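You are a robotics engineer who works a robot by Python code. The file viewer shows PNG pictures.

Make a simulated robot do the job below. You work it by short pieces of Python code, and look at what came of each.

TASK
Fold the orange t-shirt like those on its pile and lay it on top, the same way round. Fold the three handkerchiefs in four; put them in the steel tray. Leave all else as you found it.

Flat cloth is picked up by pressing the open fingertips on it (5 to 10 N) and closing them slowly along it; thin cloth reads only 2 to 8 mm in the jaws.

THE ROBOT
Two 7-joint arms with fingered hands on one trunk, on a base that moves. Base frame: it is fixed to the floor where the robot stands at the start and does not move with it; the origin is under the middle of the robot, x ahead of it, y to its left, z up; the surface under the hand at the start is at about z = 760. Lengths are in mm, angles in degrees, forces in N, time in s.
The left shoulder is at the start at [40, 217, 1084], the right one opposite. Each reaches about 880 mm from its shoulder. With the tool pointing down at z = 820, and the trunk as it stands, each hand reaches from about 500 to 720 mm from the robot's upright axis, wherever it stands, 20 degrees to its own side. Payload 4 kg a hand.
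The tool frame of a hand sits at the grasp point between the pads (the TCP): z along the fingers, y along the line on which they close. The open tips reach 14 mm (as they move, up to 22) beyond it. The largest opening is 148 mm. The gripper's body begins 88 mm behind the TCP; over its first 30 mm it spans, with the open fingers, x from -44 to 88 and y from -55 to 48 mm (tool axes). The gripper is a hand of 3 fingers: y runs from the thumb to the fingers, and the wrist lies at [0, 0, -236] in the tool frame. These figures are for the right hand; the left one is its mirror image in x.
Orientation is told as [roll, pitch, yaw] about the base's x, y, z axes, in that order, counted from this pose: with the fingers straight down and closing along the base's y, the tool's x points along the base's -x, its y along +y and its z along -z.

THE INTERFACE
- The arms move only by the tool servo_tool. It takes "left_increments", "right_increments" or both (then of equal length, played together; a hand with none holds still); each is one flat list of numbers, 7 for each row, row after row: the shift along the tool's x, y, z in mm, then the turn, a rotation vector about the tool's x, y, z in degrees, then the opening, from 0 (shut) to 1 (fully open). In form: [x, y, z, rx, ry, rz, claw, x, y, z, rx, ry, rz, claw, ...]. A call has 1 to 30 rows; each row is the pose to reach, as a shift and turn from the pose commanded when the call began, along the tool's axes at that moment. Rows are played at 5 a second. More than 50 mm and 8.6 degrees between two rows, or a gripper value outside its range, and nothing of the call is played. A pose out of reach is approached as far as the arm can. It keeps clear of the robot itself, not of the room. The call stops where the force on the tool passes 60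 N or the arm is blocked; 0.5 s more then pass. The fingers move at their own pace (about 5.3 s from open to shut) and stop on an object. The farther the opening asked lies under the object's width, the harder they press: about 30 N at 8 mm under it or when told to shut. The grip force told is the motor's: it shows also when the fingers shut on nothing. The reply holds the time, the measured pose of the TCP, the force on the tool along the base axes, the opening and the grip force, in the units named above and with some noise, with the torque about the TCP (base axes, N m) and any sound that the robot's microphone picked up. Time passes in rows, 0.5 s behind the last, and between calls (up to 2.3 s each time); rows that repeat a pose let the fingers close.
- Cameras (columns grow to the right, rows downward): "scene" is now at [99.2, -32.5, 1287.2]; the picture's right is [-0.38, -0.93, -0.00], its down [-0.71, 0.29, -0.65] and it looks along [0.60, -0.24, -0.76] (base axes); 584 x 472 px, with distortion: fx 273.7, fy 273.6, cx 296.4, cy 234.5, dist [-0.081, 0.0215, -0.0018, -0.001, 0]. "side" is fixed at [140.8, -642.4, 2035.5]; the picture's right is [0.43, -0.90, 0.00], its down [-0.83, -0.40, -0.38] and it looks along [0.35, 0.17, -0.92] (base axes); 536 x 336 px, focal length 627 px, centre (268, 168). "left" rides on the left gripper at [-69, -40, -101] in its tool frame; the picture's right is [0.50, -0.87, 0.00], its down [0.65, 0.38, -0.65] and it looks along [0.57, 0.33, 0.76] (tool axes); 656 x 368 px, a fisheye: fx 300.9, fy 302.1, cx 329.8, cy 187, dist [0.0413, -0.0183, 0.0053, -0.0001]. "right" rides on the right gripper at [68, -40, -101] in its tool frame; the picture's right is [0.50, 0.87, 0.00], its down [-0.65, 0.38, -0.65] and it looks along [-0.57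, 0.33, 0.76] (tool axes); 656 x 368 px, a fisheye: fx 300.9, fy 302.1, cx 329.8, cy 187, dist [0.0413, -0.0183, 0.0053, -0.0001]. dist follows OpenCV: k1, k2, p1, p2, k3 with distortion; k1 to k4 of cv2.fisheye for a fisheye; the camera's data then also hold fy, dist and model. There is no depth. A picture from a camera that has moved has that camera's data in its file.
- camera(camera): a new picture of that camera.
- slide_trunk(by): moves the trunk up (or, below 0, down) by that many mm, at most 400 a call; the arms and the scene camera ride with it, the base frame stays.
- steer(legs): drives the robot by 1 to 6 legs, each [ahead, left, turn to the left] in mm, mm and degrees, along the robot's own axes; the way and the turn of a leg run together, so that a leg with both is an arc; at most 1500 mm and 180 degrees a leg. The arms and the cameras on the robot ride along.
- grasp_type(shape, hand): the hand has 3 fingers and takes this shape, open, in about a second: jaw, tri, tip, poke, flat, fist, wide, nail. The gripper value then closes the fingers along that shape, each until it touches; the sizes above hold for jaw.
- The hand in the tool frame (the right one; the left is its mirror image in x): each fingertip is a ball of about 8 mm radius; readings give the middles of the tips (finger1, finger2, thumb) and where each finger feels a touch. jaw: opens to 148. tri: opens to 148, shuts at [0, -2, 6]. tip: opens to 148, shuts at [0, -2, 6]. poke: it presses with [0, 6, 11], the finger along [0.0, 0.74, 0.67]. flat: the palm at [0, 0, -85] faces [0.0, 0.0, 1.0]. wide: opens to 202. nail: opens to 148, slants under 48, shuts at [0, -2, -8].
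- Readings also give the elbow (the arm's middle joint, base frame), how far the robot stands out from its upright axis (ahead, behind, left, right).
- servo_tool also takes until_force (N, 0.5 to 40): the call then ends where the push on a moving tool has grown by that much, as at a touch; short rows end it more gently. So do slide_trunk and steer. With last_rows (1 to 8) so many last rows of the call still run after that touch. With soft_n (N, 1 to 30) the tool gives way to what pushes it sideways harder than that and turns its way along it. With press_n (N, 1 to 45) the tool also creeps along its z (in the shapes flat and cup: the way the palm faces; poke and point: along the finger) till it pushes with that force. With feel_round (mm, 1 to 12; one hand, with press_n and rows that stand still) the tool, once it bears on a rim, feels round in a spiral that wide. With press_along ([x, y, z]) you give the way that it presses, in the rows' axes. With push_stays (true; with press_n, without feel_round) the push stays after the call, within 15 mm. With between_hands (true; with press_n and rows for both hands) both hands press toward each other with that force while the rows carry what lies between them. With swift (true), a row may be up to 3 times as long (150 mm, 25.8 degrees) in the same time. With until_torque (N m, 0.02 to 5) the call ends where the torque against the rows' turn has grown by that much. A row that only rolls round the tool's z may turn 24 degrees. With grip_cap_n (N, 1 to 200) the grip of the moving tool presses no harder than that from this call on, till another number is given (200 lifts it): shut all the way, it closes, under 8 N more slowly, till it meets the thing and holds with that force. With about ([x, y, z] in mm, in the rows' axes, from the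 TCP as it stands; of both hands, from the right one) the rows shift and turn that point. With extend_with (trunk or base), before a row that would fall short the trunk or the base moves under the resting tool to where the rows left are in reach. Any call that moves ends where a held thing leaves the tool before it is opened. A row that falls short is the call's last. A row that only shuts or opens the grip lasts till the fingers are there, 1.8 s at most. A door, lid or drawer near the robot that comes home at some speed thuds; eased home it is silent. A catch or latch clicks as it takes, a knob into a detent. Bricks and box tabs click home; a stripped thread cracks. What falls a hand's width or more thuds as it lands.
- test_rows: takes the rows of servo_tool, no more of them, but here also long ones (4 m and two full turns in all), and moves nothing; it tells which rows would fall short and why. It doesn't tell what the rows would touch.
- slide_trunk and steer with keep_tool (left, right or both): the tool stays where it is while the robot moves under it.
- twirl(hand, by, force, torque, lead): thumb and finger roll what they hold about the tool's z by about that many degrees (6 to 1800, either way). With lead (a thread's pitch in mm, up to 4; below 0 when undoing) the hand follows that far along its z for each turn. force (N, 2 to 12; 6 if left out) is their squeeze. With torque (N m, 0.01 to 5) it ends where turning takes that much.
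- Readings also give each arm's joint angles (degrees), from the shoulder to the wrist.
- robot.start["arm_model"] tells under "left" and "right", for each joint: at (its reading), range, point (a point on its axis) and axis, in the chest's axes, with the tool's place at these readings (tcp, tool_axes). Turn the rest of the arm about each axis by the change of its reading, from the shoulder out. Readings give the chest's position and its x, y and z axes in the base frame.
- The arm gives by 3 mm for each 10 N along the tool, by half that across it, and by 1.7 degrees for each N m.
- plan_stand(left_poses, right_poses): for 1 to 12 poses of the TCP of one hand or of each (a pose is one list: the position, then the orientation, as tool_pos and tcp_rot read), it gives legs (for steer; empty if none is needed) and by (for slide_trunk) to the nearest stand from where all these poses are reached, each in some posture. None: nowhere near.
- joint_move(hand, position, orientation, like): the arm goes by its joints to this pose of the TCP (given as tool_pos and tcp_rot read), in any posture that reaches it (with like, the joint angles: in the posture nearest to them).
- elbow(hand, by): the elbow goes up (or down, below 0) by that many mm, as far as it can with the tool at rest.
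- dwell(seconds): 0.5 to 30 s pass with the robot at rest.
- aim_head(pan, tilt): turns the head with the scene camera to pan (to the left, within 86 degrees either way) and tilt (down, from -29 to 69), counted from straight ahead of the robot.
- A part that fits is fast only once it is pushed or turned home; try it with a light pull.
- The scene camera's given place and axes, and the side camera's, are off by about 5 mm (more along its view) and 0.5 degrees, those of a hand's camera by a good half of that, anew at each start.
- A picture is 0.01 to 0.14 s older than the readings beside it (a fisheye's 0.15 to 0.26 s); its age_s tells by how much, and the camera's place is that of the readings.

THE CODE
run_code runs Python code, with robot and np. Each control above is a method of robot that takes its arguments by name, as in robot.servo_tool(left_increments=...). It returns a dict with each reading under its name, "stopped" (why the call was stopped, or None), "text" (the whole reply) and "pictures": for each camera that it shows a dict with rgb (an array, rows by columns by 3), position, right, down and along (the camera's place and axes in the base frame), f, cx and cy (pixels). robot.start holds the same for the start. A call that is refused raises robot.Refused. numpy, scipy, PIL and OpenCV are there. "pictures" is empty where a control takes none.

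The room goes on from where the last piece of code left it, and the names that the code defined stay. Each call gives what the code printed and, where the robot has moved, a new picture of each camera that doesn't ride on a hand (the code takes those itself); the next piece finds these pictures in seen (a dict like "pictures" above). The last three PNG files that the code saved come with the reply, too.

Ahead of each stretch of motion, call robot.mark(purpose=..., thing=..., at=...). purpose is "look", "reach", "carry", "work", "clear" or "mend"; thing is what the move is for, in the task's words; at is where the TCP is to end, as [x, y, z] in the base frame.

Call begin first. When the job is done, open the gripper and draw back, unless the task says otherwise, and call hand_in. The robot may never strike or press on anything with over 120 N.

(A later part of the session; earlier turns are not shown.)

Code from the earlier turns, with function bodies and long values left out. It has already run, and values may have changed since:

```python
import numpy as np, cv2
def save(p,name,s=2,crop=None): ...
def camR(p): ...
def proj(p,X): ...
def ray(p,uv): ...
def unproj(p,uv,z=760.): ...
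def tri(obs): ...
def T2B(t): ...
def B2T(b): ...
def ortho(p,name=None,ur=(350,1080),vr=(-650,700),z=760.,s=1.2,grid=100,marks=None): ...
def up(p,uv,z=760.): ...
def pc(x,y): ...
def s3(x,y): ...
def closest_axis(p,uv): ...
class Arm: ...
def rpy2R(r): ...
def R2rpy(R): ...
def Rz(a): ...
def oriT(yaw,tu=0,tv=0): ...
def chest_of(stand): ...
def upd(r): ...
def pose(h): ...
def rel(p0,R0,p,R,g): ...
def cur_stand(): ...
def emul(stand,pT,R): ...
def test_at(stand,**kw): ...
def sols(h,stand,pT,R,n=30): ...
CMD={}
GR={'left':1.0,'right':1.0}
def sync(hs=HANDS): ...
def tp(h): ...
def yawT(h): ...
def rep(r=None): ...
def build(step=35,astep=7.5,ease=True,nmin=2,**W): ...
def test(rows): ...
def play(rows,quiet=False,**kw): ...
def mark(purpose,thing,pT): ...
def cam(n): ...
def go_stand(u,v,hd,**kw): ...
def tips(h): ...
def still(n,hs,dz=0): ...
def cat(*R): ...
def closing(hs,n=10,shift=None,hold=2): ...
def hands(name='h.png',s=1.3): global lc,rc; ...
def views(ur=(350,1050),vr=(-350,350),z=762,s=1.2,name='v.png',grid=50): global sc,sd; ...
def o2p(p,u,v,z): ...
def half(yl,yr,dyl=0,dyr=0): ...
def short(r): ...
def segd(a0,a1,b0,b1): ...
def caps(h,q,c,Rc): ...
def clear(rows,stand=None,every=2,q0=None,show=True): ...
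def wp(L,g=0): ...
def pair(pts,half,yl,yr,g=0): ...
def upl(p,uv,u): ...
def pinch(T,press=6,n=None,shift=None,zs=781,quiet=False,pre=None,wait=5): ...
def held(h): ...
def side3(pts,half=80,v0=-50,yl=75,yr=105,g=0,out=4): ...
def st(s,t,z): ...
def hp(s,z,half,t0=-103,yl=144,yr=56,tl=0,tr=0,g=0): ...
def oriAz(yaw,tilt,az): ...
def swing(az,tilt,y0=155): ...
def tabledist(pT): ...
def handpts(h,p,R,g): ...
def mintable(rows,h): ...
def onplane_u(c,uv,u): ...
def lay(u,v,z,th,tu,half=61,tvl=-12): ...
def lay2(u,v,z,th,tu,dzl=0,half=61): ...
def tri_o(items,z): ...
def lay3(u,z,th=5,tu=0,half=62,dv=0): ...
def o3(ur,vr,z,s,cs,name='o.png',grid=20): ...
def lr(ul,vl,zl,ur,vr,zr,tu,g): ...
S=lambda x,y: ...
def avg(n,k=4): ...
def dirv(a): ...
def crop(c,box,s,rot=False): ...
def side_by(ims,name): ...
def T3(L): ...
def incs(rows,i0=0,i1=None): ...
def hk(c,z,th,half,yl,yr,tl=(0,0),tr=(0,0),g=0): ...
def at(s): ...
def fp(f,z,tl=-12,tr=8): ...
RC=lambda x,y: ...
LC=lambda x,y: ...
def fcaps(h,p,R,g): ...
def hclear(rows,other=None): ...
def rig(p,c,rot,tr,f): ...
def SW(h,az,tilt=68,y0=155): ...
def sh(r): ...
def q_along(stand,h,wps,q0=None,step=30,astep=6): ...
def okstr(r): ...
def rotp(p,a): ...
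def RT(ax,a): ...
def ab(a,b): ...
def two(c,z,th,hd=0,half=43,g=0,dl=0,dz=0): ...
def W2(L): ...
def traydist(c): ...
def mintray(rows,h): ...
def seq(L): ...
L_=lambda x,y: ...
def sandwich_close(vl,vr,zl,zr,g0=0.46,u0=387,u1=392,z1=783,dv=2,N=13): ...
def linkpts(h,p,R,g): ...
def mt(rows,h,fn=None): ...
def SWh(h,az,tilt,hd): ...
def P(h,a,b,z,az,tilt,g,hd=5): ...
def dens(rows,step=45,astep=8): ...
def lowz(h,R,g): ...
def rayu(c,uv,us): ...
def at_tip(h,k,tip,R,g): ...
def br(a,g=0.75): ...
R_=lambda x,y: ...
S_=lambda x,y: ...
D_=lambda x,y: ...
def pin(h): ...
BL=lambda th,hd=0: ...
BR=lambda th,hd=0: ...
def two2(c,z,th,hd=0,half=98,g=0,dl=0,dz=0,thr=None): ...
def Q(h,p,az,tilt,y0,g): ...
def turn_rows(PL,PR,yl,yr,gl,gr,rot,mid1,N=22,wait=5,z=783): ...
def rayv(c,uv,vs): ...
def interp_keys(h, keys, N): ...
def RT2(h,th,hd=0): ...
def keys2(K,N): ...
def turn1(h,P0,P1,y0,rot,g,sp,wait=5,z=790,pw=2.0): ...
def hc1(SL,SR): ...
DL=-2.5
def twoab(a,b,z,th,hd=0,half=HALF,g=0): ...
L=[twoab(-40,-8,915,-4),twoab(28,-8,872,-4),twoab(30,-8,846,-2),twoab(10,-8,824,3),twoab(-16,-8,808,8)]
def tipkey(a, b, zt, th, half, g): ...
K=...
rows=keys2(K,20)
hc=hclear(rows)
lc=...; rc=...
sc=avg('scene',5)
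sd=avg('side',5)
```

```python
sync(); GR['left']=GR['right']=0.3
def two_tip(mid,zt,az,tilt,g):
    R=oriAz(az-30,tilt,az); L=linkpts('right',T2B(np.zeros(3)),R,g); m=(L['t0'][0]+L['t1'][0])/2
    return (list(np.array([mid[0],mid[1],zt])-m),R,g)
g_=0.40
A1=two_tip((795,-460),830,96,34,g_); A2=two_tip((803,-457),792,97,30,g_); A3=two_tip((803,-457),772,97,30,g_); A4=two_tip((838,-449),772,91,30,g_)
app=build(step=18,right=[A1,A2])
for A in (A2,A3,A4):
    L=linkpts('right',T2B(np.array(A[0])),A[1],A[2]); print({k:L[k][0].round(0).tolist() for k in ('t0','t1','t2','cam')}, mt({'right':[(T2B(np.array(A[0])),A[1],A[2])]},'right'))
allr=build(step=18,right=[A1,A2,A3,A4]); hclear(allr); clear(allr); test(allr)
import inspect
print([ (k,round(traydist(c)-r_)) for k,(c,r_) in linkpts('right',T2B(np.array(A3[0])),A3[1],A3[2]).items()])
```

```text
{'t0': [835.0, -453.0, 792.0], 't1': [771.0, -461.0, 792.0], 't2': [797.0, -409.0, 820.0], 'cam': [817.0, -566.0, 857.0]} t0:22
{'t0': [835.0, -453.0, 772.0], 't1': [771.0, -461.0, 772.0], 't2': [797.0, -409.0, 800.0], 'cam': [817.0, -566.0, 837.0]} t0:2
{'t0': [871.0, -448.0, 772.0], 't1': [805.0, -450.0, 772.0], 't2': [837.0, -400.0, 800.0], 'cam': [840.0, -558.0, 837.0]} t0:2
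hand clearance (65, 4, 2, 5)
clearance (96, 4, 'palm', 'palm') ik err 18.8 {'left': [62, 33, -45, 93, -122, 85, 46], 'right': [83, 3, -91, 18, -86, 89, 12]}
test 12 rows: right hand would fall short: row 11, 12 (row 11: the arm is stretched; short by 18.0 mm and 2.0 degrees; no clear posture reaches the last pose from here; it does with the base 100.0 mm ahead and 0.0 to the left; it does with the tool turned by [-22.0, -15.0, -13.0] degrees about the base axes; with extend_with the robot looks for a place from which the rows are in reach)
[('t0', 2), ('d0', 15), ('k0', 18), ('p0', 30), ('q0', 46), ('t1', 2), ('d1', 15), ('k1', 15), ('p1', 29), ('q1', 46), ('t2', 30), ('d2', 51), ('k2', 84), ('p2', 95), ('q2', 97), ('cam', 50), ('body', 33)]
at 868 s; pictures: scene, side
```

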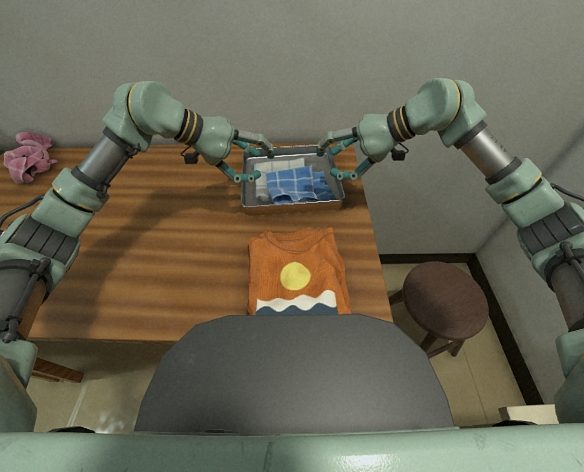

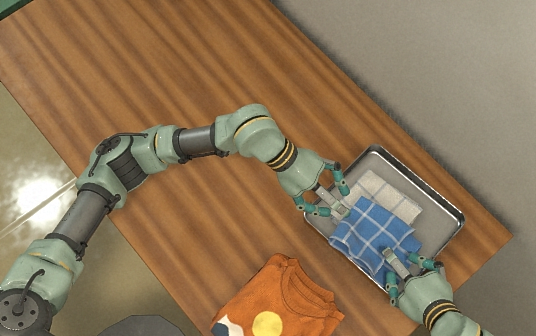

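```python
A1=two_tip((785,-462),832,78,36,g_); A2=two_tip((796,-460),790,83,30,g_); A3=two_tip((796,-460),772.5,83,30,g_); A4=two_tip((831,-453),772.5,77,30,g_)
allr=build(step=18,right=[A1,A2,A3,A4]); ok=test(allr); print(mt(allr,'right'))
for A in (A3,A4):
    L=linkpts('right',T2B(np.array(A[0])),A[1],A[2]); print({k:L[k][0].round(0).tolist() for k in ('t0','t1','t2','cam')})
if ok:
    mark('mend','blue handkerchief',A4[0])
    r=play(build(step=16,right=[A1,A2]),quiet=True)
    r=play({'right':interp_keys('right',[(4,np.array(A3[0])-[0,0,3],A3[1],g_)],4)},until_force=3.0)
    print(tips('right').round(1))
    rc=avg('right',2); save(br(rc['rgb'],0.65),'h.png',2)
```

```text
test 12 rows: every row is in reach
t1:78 t1:70 t1:61 t1:51 t1:42 t1:33 d1:24 d1:15 t0:2 t0:2 t0:2 t0:2
{'t0': [828.0, -464.0, 772.0], 't1': [764.0, -456.0, 773.0], 't2': [802.0, -412.0, 801.0], 'cam': [783.0, -569.0, 837.0]}
{'t0': [863.0, -460.0, 772.0], 't1': [799.0, -446.0, 773.0], 't2': [842.0, -405.0, 801.0], 'cam': [807.0, -560.0, 837.0]}
STOPPED: stopped in row 4 (right hand): the force on the tool changed by as much as was asked; the commanded pose now lies on the row's line, as far along as the tool got
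  | right joints allow a turn about the tool's z of: [140.0, -210.0]
  | stopped in row 4 (right hand): the force on the tool changed by as much as was asked; the commanded pose now lies on the row's line, as far along as the tool got
L T [ 744.1 -320.7  902.8] yaw 113.5 zT [ 0.28 -0.7  -0.66] F [-0.3 -0.9 -1.1] w 43.6 gf 0.0 q [62, 33, -45, 93, -122, 85, 46]
R T [ 797.5 -445.5  789.8] yaw 56.7 zT [ 0.06  0.5  -0.87] F [-0.7 -1.5 -2.3] w 57.7 gf 0.0 q [73, 16, -66, 52, -118, 91, 39]
t 872.0 stand [ 144.2 -393.3   -0.1 1077.2]
[[ 763.4 -454.9  775.4]
 [ 801.  -410.2  802.8]
 [ 828.  -462.5  775.4]]
at 872 s; pictures: scene, side, h.png
```

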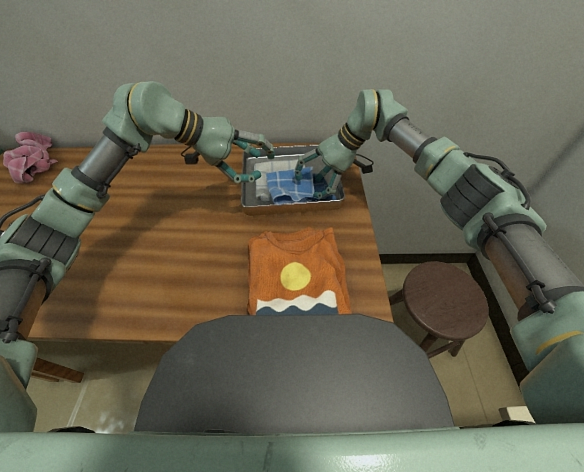

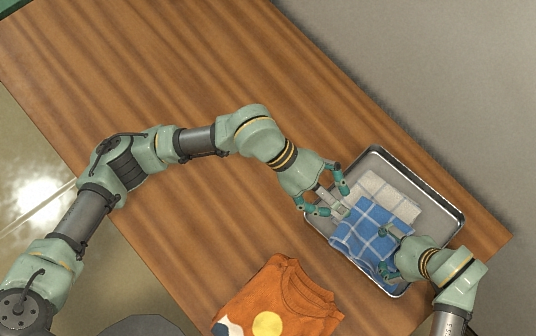

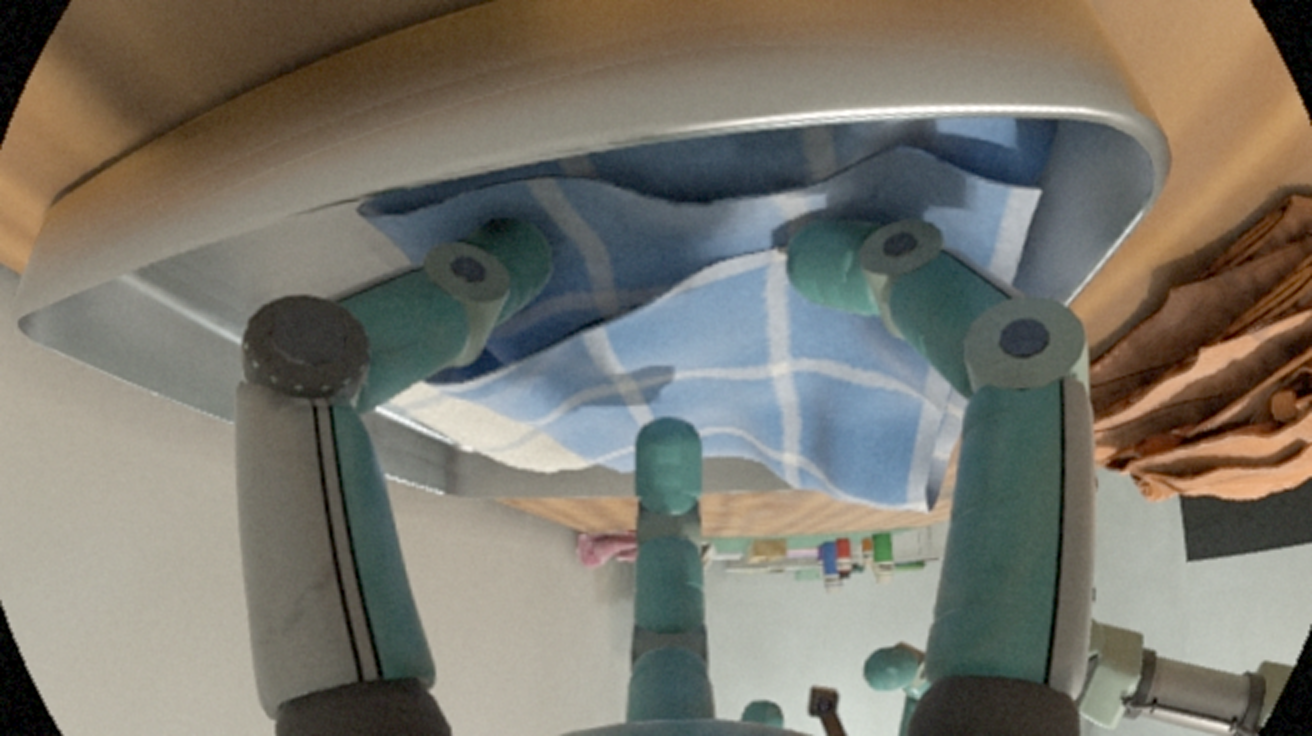

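```python
sync(); GR['right']=g_; GR['left']=0.3
p0=tp('right'); R0=CMD['right'][1]; d=np.array(A4[0])-np.array(A3[0])
rows={'right':interp_keys('right',[(2,p0-[0,0,1],R0,g_),(12,p0+d-[0,0,1],A4[1],g_)],12)}
r=play(rows,press_n=3.0,press_along=list(R0.T@np.array([0,0,-1.])))
sc=avg('scene',4); sd=avg('side',4); rc=avg('right',2); lc=avg('left',2)
o3((690,970),(-540,-240),782,2.9,[sc,sd],'o.png',20)
save(br(np.hstack([lc['rgb'],rc['rgb']]),0.65),'h.png',1.5)
```

```text
| right joints allow a turn about the tool's z of: [140.0, -210.0]
L T [ 743.7 -320.4  903.2] yaw 113.6 zT [ 0.28 -0.7  -0.66] F [-0.2 -0.6 -1.3] w 43.6 gf 0.1 q [62, 33, -45, 93, -122, 85, 46]
R T [ 834.8 -438.8  789.4] yaw 50.3 zT [ 0.11  0.48 -0.87] F [-1.5 -2.2  2.9] w 59.4 gf 0.0 q [76, 9, -65, 36, -118, 88, 38]
t 875.0 stand [ 144.2 -393.3   -0.1 1077.2]
at 875 s; pictures: scene, side, o.png, h.png
```

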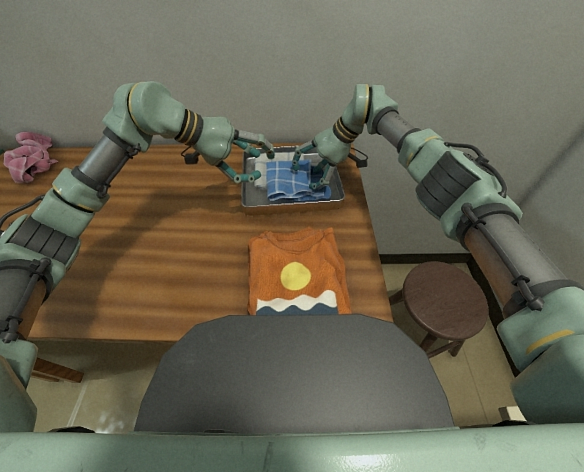

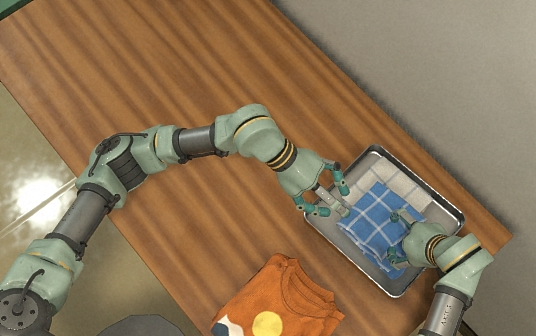

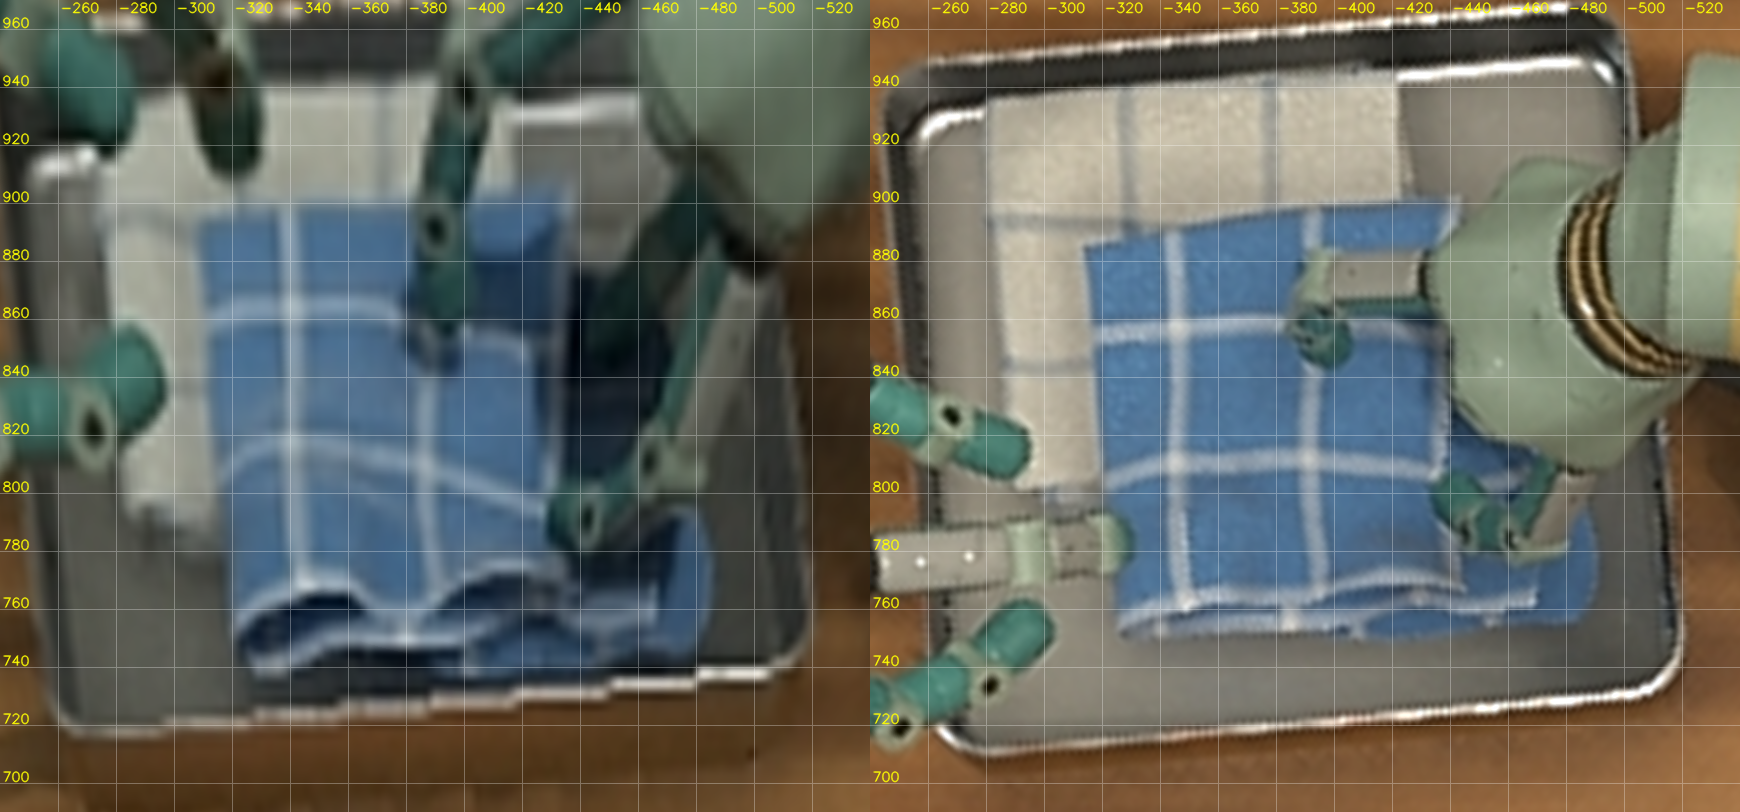

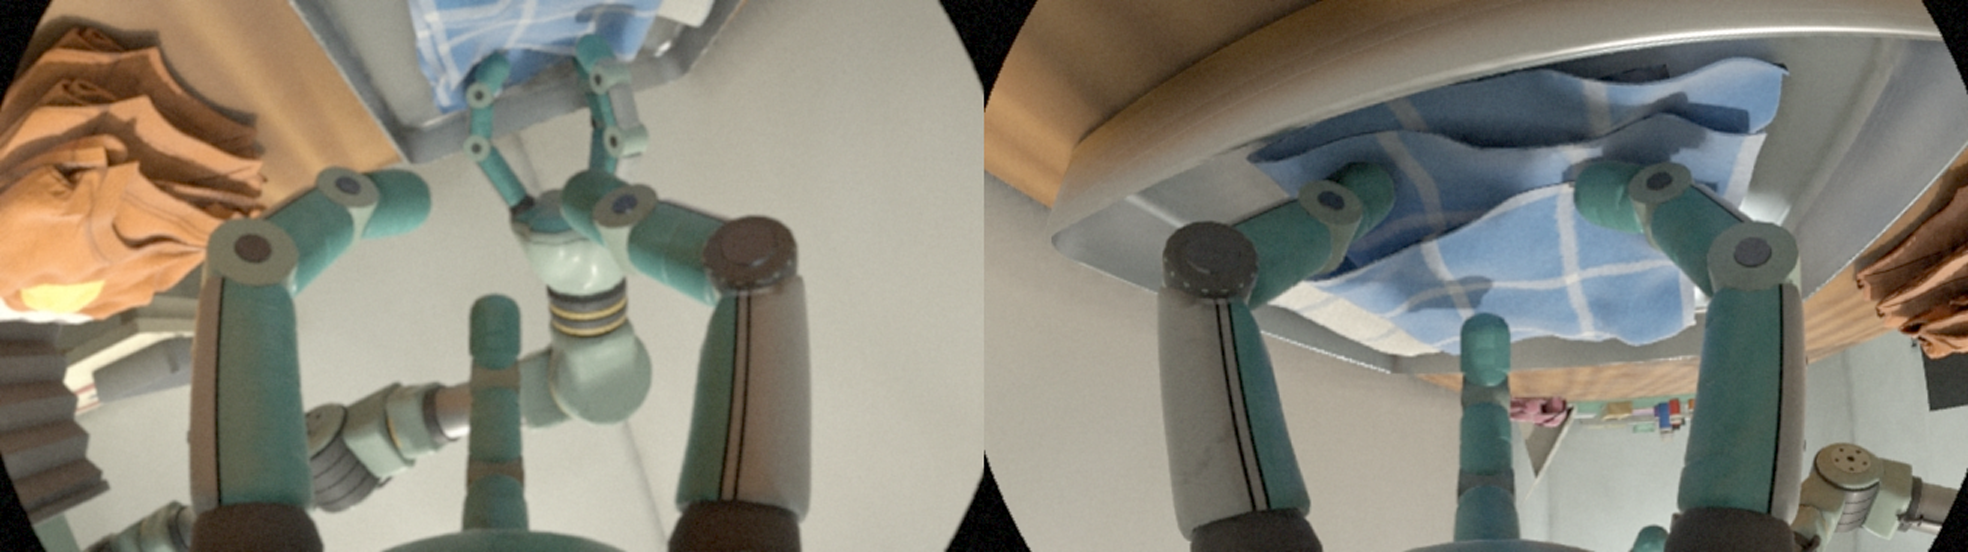

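```python
sync(); GR['right']=g_; GR['left']=0.3
p0=tp('right'); R0=CMD['right'][1]
rows={'right':interp_keys('right',[(4,p0+[-10,-1,-0.5],R0,g_)],4)}
r=play(rows,press_n=3.0,press_along=list(R0.T@np.array([0,0,-1.])),quiet=True)
sync(); GR['right']=g_; GR['left']=0.3
p0=tp('right')
rows=build(step=25,right=[(list(p0+[0,0,30]),R0,g_),([745,-520,900],SW('right',60,45,150),0.35),([660,-580,960],SW('right',45,50,150),0.33)],
           left=[([744,-315,905],CMD['left'][1],0.3),([710,-260,930],SW('left',55,48,150),0.33),([660,-200,960],SW('left',45,50,150),0.33)])
clear(rows)
if test(rows):
    mark('clear','blue handkerchief',[660,-580,960])
    r=play(rows)
    sc=avg('scene',4); sd=avg('side',4)
    o3((690,970),(-540,-240),782,2.9,[sc,sd],'o.png',20)
```

```text
clearance (106, 2, 'palm', 'palm') ik err 0.5 {'left': [57, 57, -38, 123, -127, 83, 49], 'right': [64, 60, -49, 123, -124, 75, 53]}
test 15 rows: every row is in reach
  | left joints allow a turn about the tool's z of: [230.0, -160.0]
  | right joints allow a turn about the tool's z of: [160.0, -240.0]
L T [ 660.3 -200.7  959.7] yaw 114.6 zT [ 0.54 -0.54 -0.64] F [ 0.9 -1.   0.4] w 47.6 gf 0.1 q [57, 57, -38, 124, -127, 83, 49]
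R T [ 658.6 -581.7  956.6] yaw 65.2 zT [ 0.54  0.55 -0.64] F [-0.9 -3.5 -4.1] w 50.0 gf 0.1 q [64, 60, -49, 124, -124, 74, 54]
t 879.9 stand [ 144.2 -393.3   -0.1 1077.2]
at 880 s; pictures: scene, side, o.png
```

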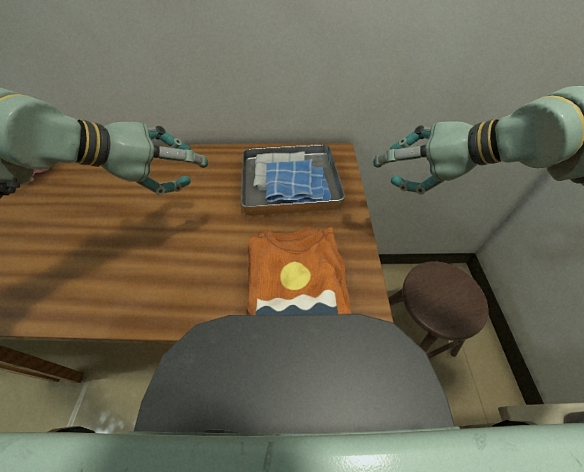

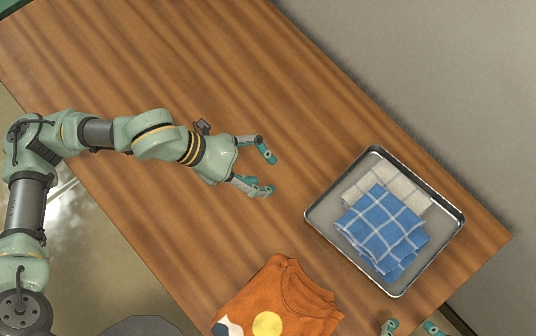

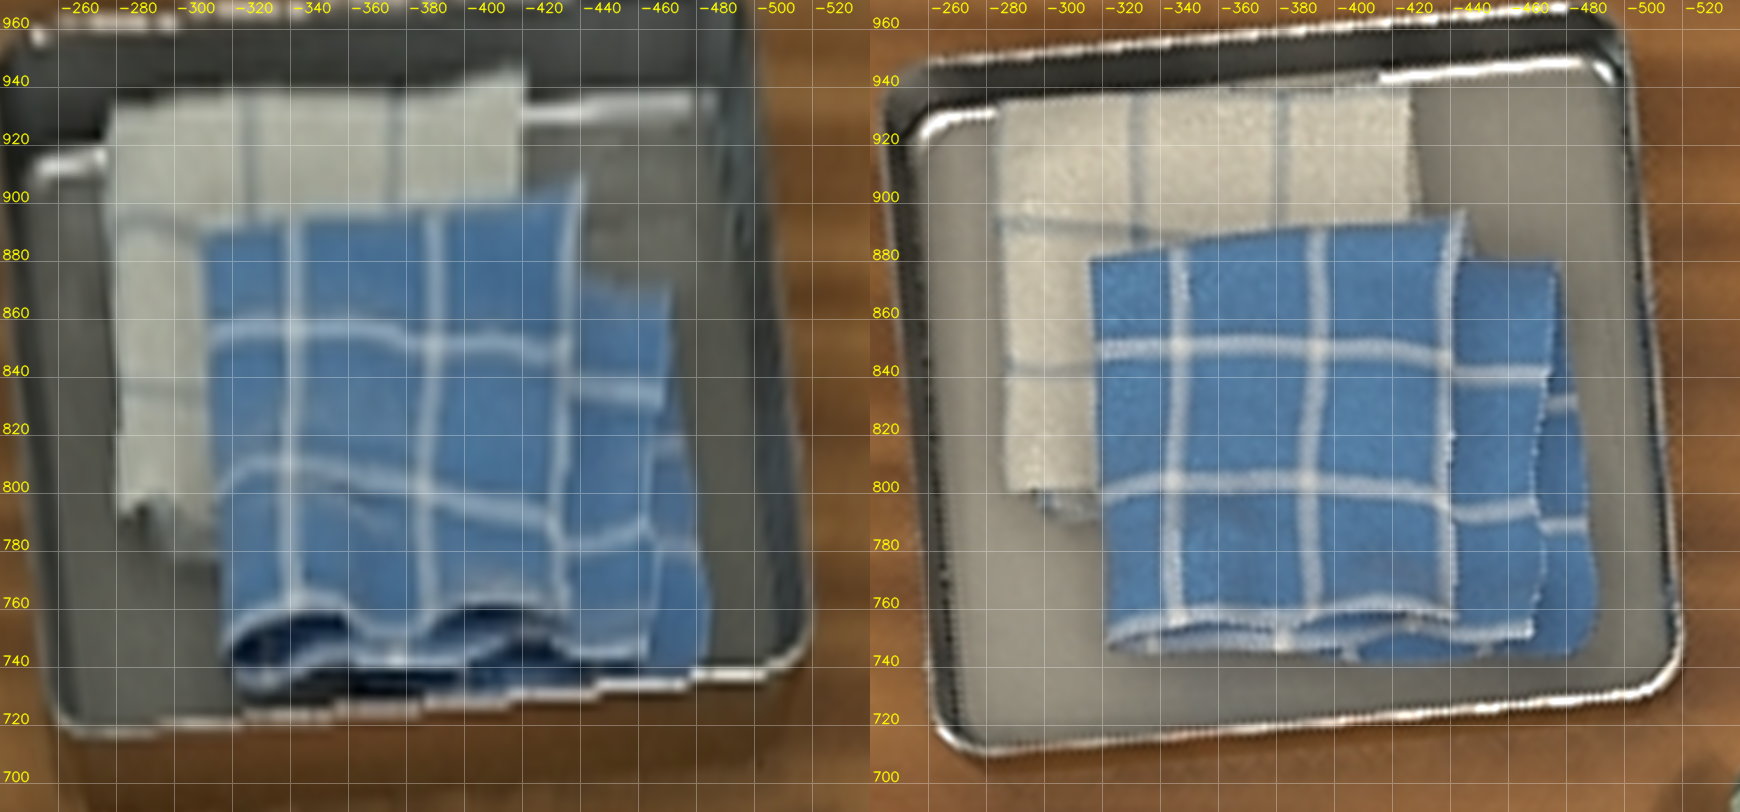

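```python
mark('reach','pink handkerchief',[656,450,960])
go_stand(138,255,0)
r=robot.aim_head(pan=12,tilt=42); 
sync(); GR['left']=GR['right']=0.33
sc=avg('scene',5); sd=avg('side',5); lc=avg('left',3); rc=avg('right',3)
px=np.ravel(proj(sc,T2B([910,450,780]))); print(px, np.ravel(proj(sd,T2B([910,450,780]))))
save(br(np.hstack([lc['rgb'],rc['rgb']]),0.65),'h.png',1.5)
x,y=int(px[0]),int(px[1]); save(br(crop(sc,(x-60,y-50,x+60,y+50),9)),'z.png',1)
```

```text
L T [658.  447.9 959.9] yaw 114.4 zT [ 0.54 -0.54 -0.64] F [-0.  -1.   0.4] w 47.6 gf 0.0 q [57, 57, -38, 124, -127, 83, 49]
R T [655.3  66.7 957.1] yaw 64.9 zT [ 0.54  0.54 -0.64] F [-1.2 -3.8 -3.5] w 50.0 gf 0.1 q [64, 60, -49, 124, -124, 75, 54]
t 884.0 stand [ 139.6  254.6   -0.6 1077.2]
[283.47019873 208.96301822] [169.75637234 -39.15708124]
at 885 s; pictures: scene, side, h.png, z.png
```

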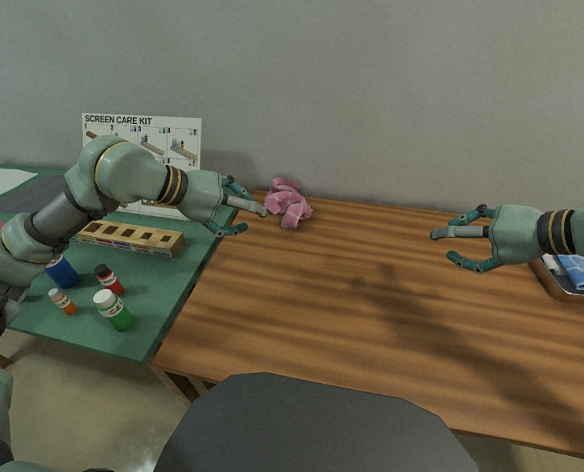

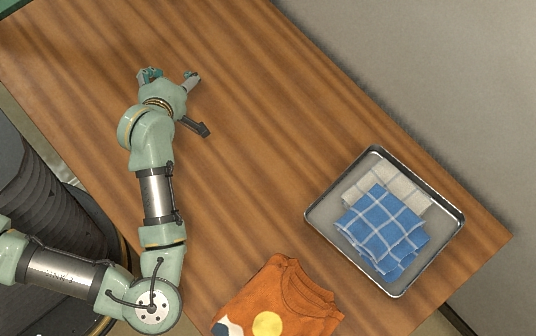

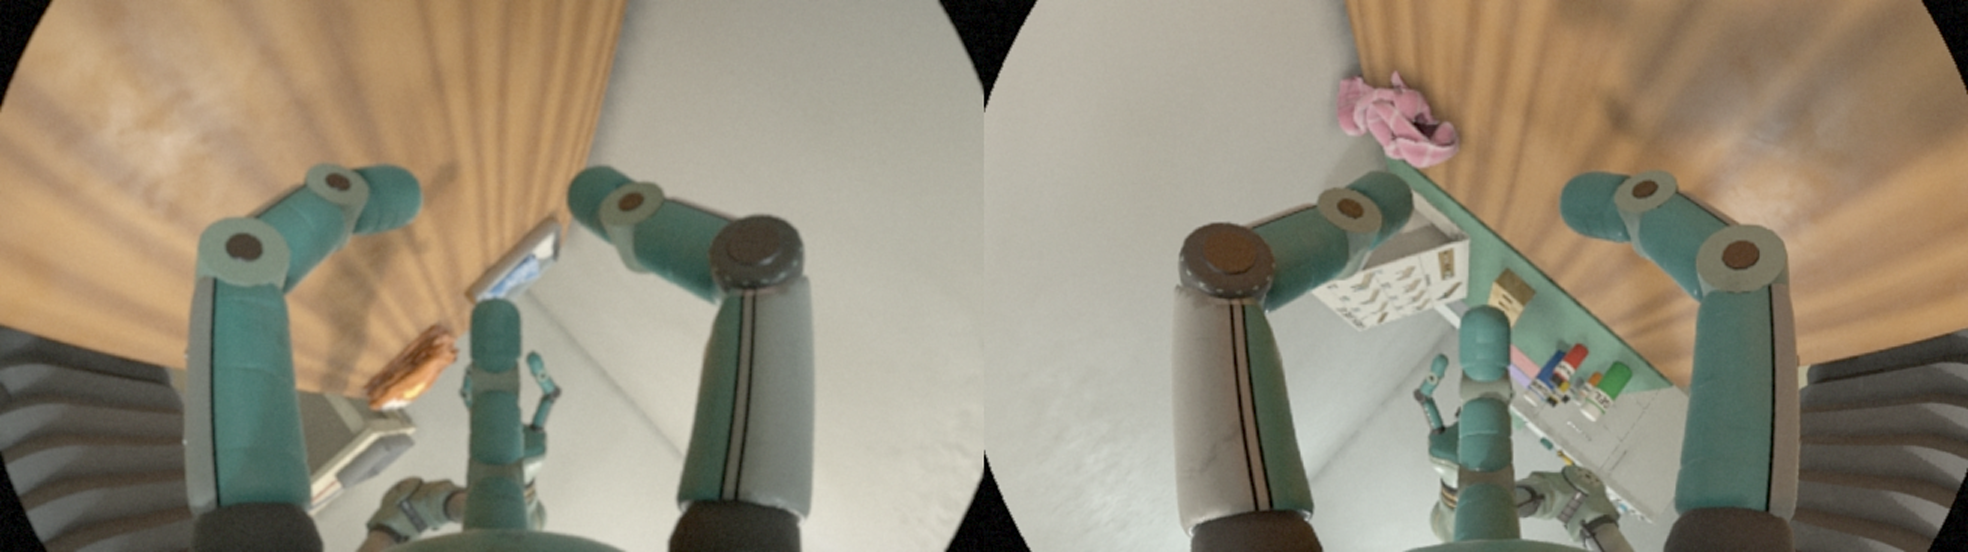

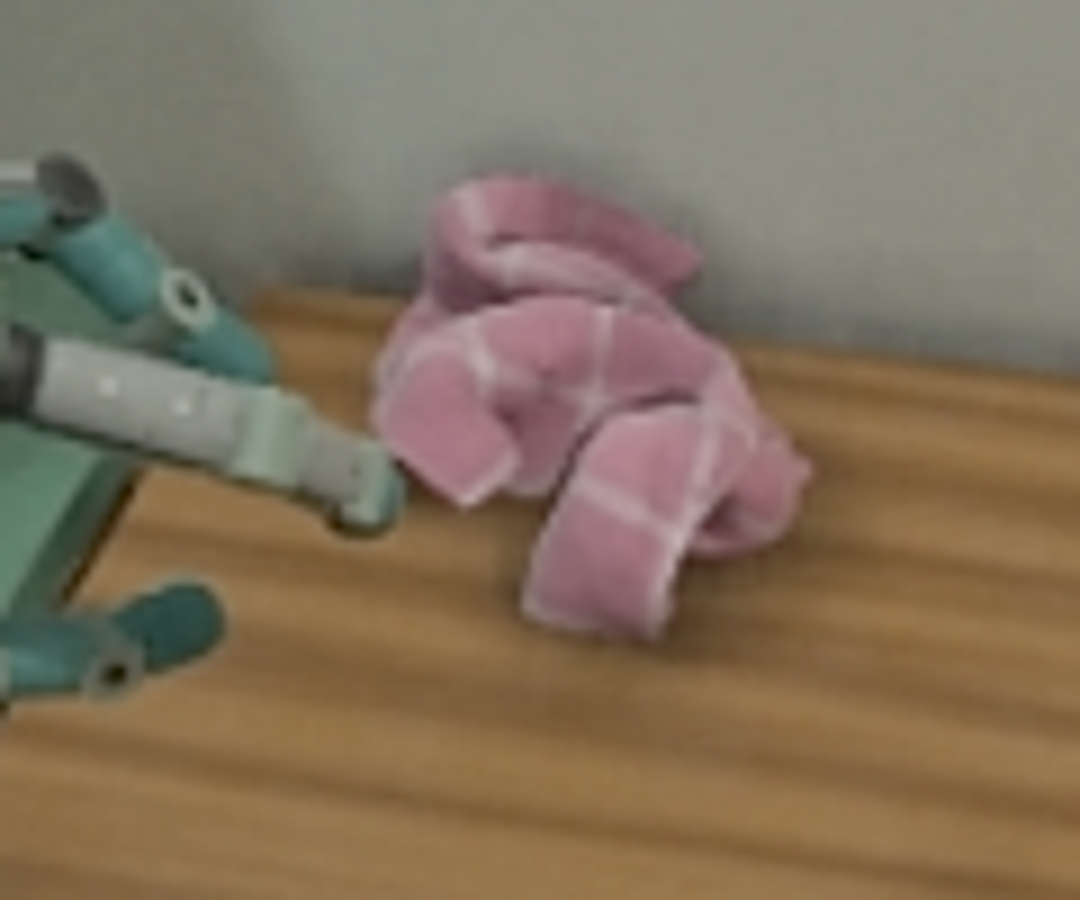

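```python
rows=build(step=25,left=[([720,465,905],SW('left',28,52,150),0.33),([775,480,850],SW('left',8,55,150),0.33)])
print(mt(rows,'left',tabledist))
if test(rows):
    mark('reach','pink handkerchief',[860,480,795])
    r=play(rows)
    lc=avg('left',4); sc2=avg('scene',4); rc=avg('right',3)
    save(br(lc['rgb'],0.7),'h.png',2.4)
    side_by([br(crop(lc,(220,0,440,170),5),0.7),br(crop(rc,(220,30,340,125),6),0.7)],'z.png')
    lcA=lc
```

```text
t1:158 t1:147 t1:132 t1:117 t1:102 t1:86 t1:70 t1:58 t1:52
test 9 rows: left hand would fall short: row 7, 8, 9 (row 7: joint 5 at its end (1 is at the shoulder); short by 4.0 mm and 1.0 degrees; another posture of the arm reaches the last pose; with extend_with the robot looks for a place from which the rows are in reach)
at 885 s; pictures: scene, side
```

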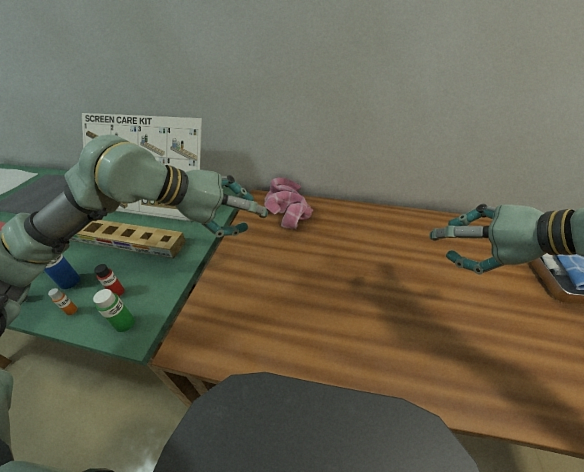

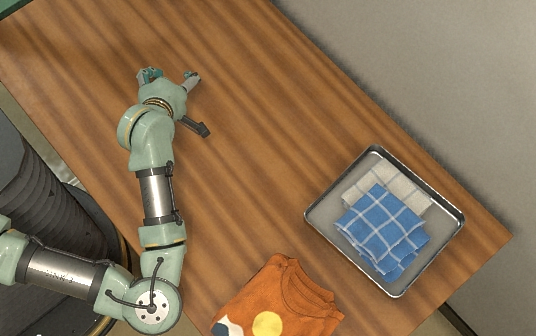

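```python
for az,tilt in ((15,48),(20,50),(22,46)):
    rows=build(step=25,left=[([720,470,905],SW('left',32,49,150),0.33),([780,490,850],SW('left',az,tilt,150),0.33)])
    if test(rows): break
else: rows=None
if rows:
    print(az,tilt)
    mark('reach','pink handkerchief',[860,480,795])
    r=play(rows)
    lc=avg('left',4); sc2=avg('scene',4); rc=avg('right',3)
    save(br(lc['rgb'],0.7),'h.png',2.4)
    side_by([br(crop(lc,(220,0,440,170),5),0.7),br(crop(rc,(220,30,340,125),6),0.7)],'z.png')
    lcA=lc
```

```text
test 9 rows: every row is in reach
15 48
  | left joints allow a turn about the tool's z of: [320.0, -110.0]
L T [779.7 489.5 849.6] yaw 143.9 zT [ 0.72 -0.19 -0.67] F [ 0.5 -1.5  1.6] w 47.6 gf 0.0 q [51, 45, -46, 107, -162, 82, 70]
R T [655.4  66.1 956.9] yaw 64.9 zT [ 0.54  0.54 -0.64] F [-1.  -3.8 -3.4] w 50.0 gf 0.1 q [64, 60, -49, 124, -124, 75, 54]
t 887.5 stand [ 139.5  254.7   -0.6 1077.2]
at 888 s; pictures: scene, side, h.png, z.png
```

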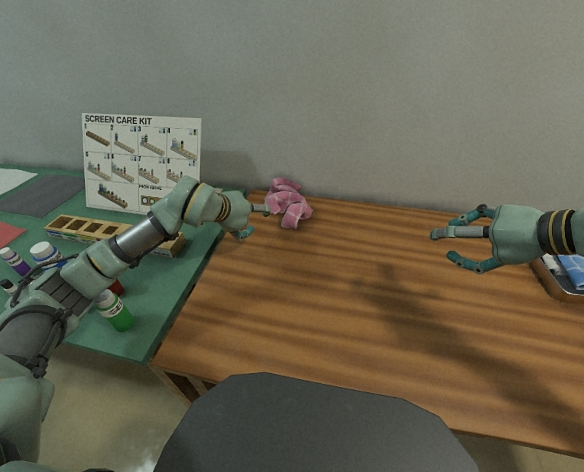

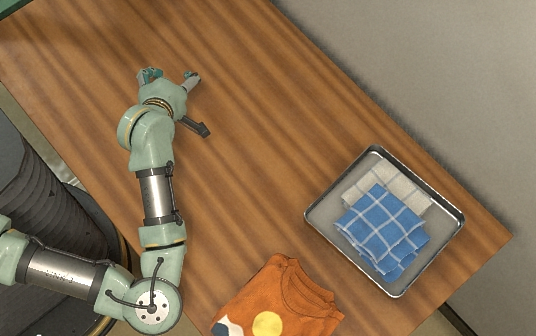

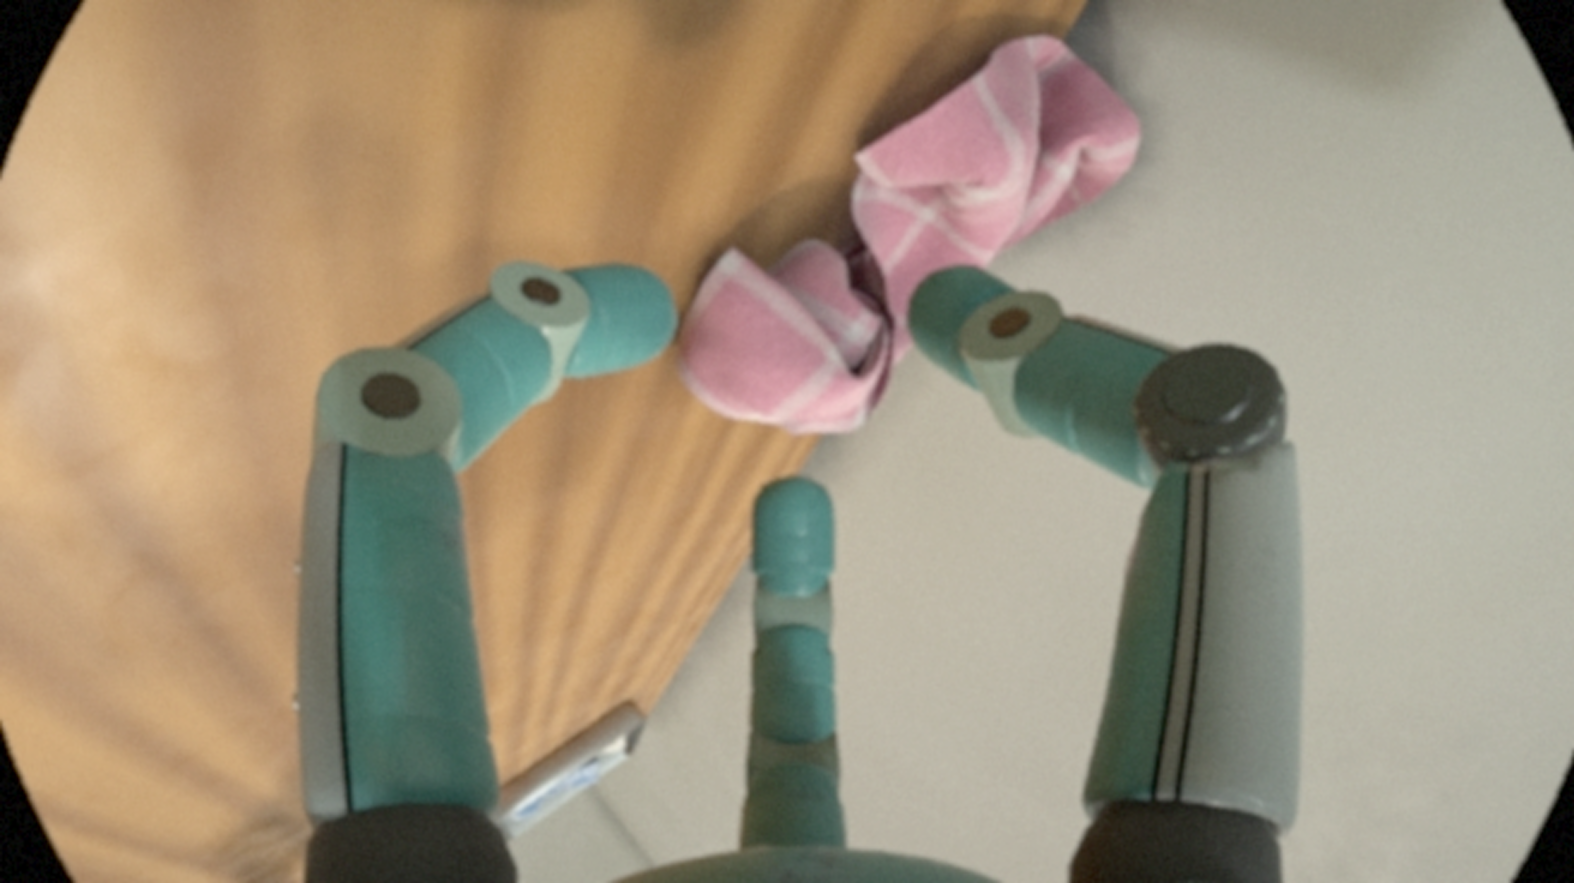

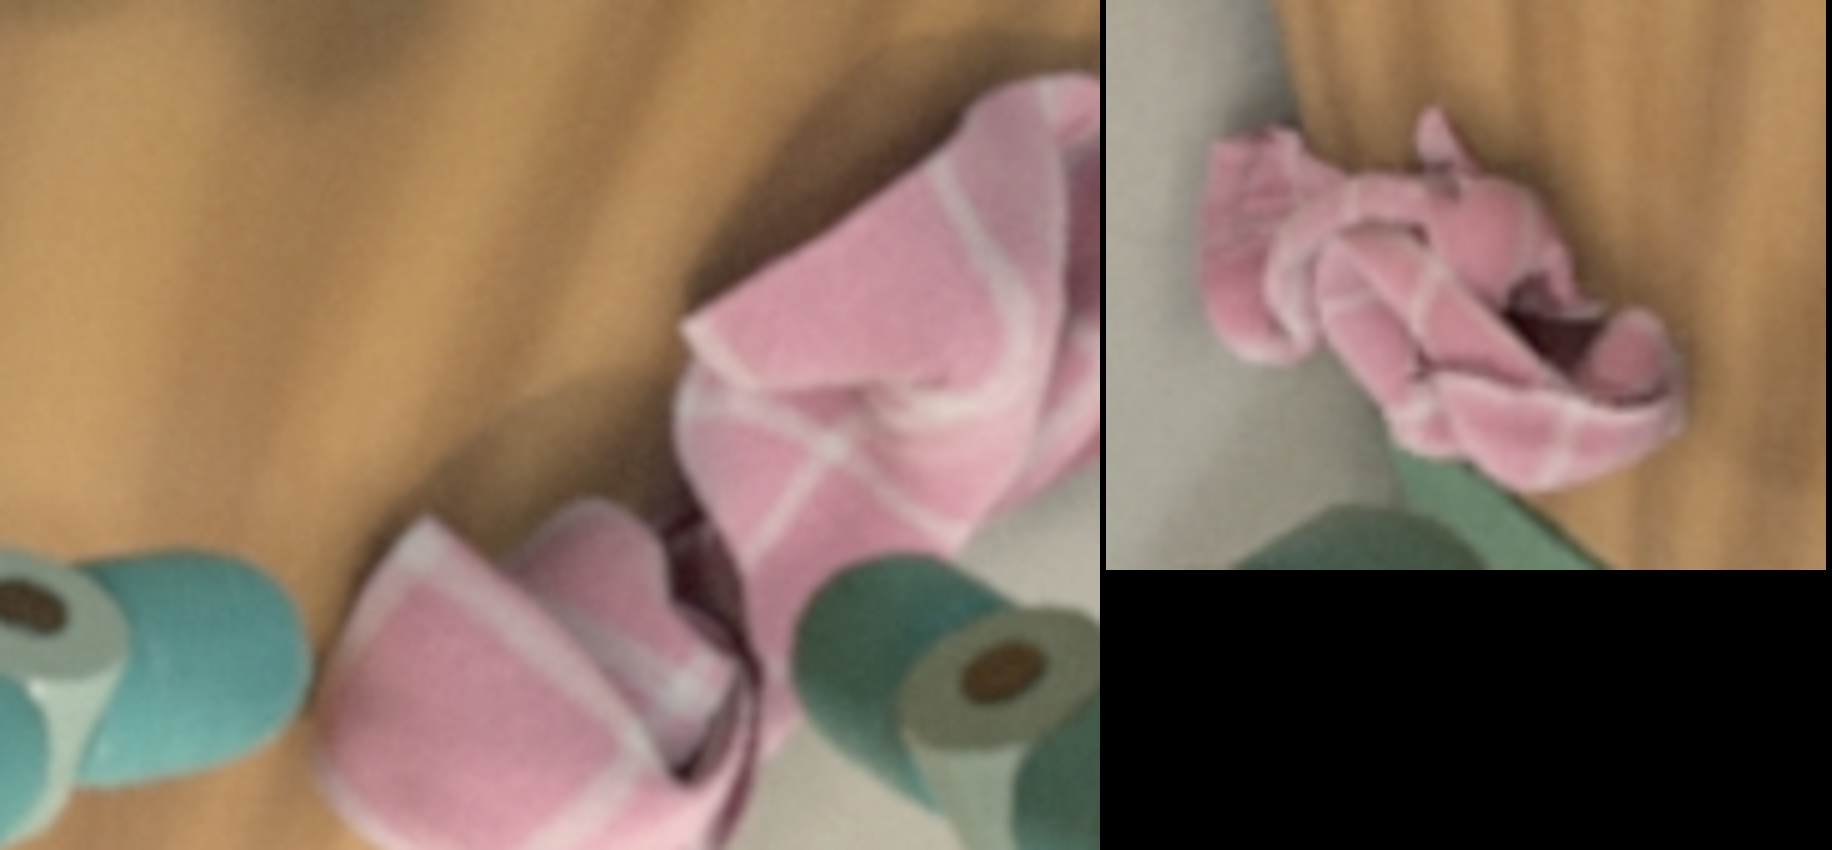

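```python
x0,y0=283-60,208-50
S=lambda x,y:(x0+x/9-0.45,y0+y/9-0.45)
Lz=lambda x,y:(220+x/5-0.4,y/5-0.4)
Lf=lambda x,y:(x/2.4-0.3,y/2.4-0.3)
Rz=lambda x,y:(220+(x-1106)/6-0.4,30+y/6-0.4)
print('C1',T3([(sc,S(523,608)),(lcA,Lz(428,515))]))
print('C1 stripe on left edge',T3([(sc,S(575,482)),(lcA,Lz(650,760))]))
print('C1 stripe right',T3([(sc,S(685,532)),(lcA,Lf(775,422)),(rc,Rz(1560,425))]))
print('C1 bottom right',T3([(sc,S(655,636)),(lcA,Lz(318,745))]),T3([(sc,S(655,636)),(rc,Rz(1682,405))]))
print('C2',T3([(sc,S(465,507)),(lcA,Lz(682,325))]))
print('C2 edge',T3([(sc,S(520,460)),(lcA,Lz(760,390))]))
print('C2 stripe left',T3([(sc,S(380,420)),(lcA,Lz(935,165))]))
print('C2 stripe top',T3([(sc,S(470,340)),(lcA,Lz(1020,310))]))
print('cross',T3([(sc,S(595,400)),(lcA,Lz(835,445))]))
print('C3',T3([(sc,S(812,468)),(rc,Rz(1435,105))]))
print('top back',T3([(sc,S(700,262)),(rc,Rz(1215,145))]))
for p in ((428,515),(682,325),(318,745),(600,500)): print([np.round(up(lcA,Lz(*p),z)[0]).tolist() for z in (762,775,790)])
```

```text
C1 (array([847., 444., 770.]), [1.9, 1.9])
C1 stripe on left edge (array([860., 428., 816.]), [2.8, 2.8])
C1 stripe right (array([854., 391., 807.]), [3.6, 3.5, 0.2])
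C1 bottom right (array([838., 397., 772.]), [1.1, 1.1]) (array([835., 397., 775.]), [0.8, 0.8])
C2 (array([889., 475., 773.]), [0.3, 0.3])
C2 edge (array([913., 461., 778.]), [0.7, 0.7])
C2 stripe left (array([916., 512., 786.]), [0.4, 0.4])
C2 stripe top (array([952., 488., 798.]), [0.1, 0.1])
cross (array([949., 442., 781.]), [0.2, 0.2])
C3 (array([952., 364., 759.]), [0.3, 0.3])
top back (array([1043.,  422.,  786.]), [2.9, 2.9])
[[860.0, 433.0, 762.0], [844.0, 448.0, 775.0], [825.0, 466.0, 790.0]]
[[908.0, 464.0, 762.0], [887.0, 476.0, 775.0], [862.0, 490.0, 790.0]]
[[852.0, 379.0, 762.0], [836.0, 400.0, 775.0], [818.0, 424.0, 790.0]]
[[908.0, 423.0, 762.0], [887.0, 439.0, 775.0], [862.0, 458.0, 790.0]]
at 888 s; pictures: none, as the robot has not moved
```

```python
save(br(crop(sc2,(70,100,260,260),6)),'y.png',1)
# poster right edge
print('bottom right',T3([(sc,(199,218)),(rc,((1466-984)/1.5,241/1.5))]))
print('top right',T3([(sc,(201.5,118.5)),(rc,((1310-984)/1.5,291/1.5))]))
print([np.round(up(sc2,p,760)[0]).tolist() for p in ((199,218),(183,256),(85,208))])
for az,tilt in ((25,53),(32,53),(40,53)):
    R=SW('left',az,tilt,150); p=at_tip('left','t1',(916,484,769.5),R,0.3); L=linkpts('left',T2B(p),R,0.3)
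    print(az,p.round(0),{k:L[k][0].round(0).tolist() for k in ('t0','t2','d1','k1','cam','body')}, 'wrist',(p-236*B2T(R[:,2])).round(0))
    rows=build(step=25,left=[(list(p),R,0.3)]); test(rows)
```

```text
bottom right (array([825., 696., 771.]), [0.7, 0.7])
top right (array([ 970.,  698., 1024.]), [1.0, 1.0])
[[838.0, 706.0, 760.0], [678.0, 674.0, 760.0], [811.0, 1122.0, 760.0]]
Traceback (most recent call last):
  File "code301", line 7, in <module>
    R=SW('left',az,tilt,150); p=at_tip('left','t1',(916,484,769.5),R,0.3); L=linkpts('left',T2B(p),R,0.3)
  File "code161", line 2, in SW
    return oriAz(y0-az,tilt,-az) if h=='left' else oriAz(180-(y0-az),tilt,az)
           ~~~~~^^^^^^^^^^^^^^^^
  File "code97", line 3, in oriAz
    return oriT(yaw,tilt*np.cos(np.radians(az)),tilt*np.sin(np.radians(az)))
TypeError: <lambda>() missing 1 required positional argument: 'y'
at 888 s; pictures: y.png
```

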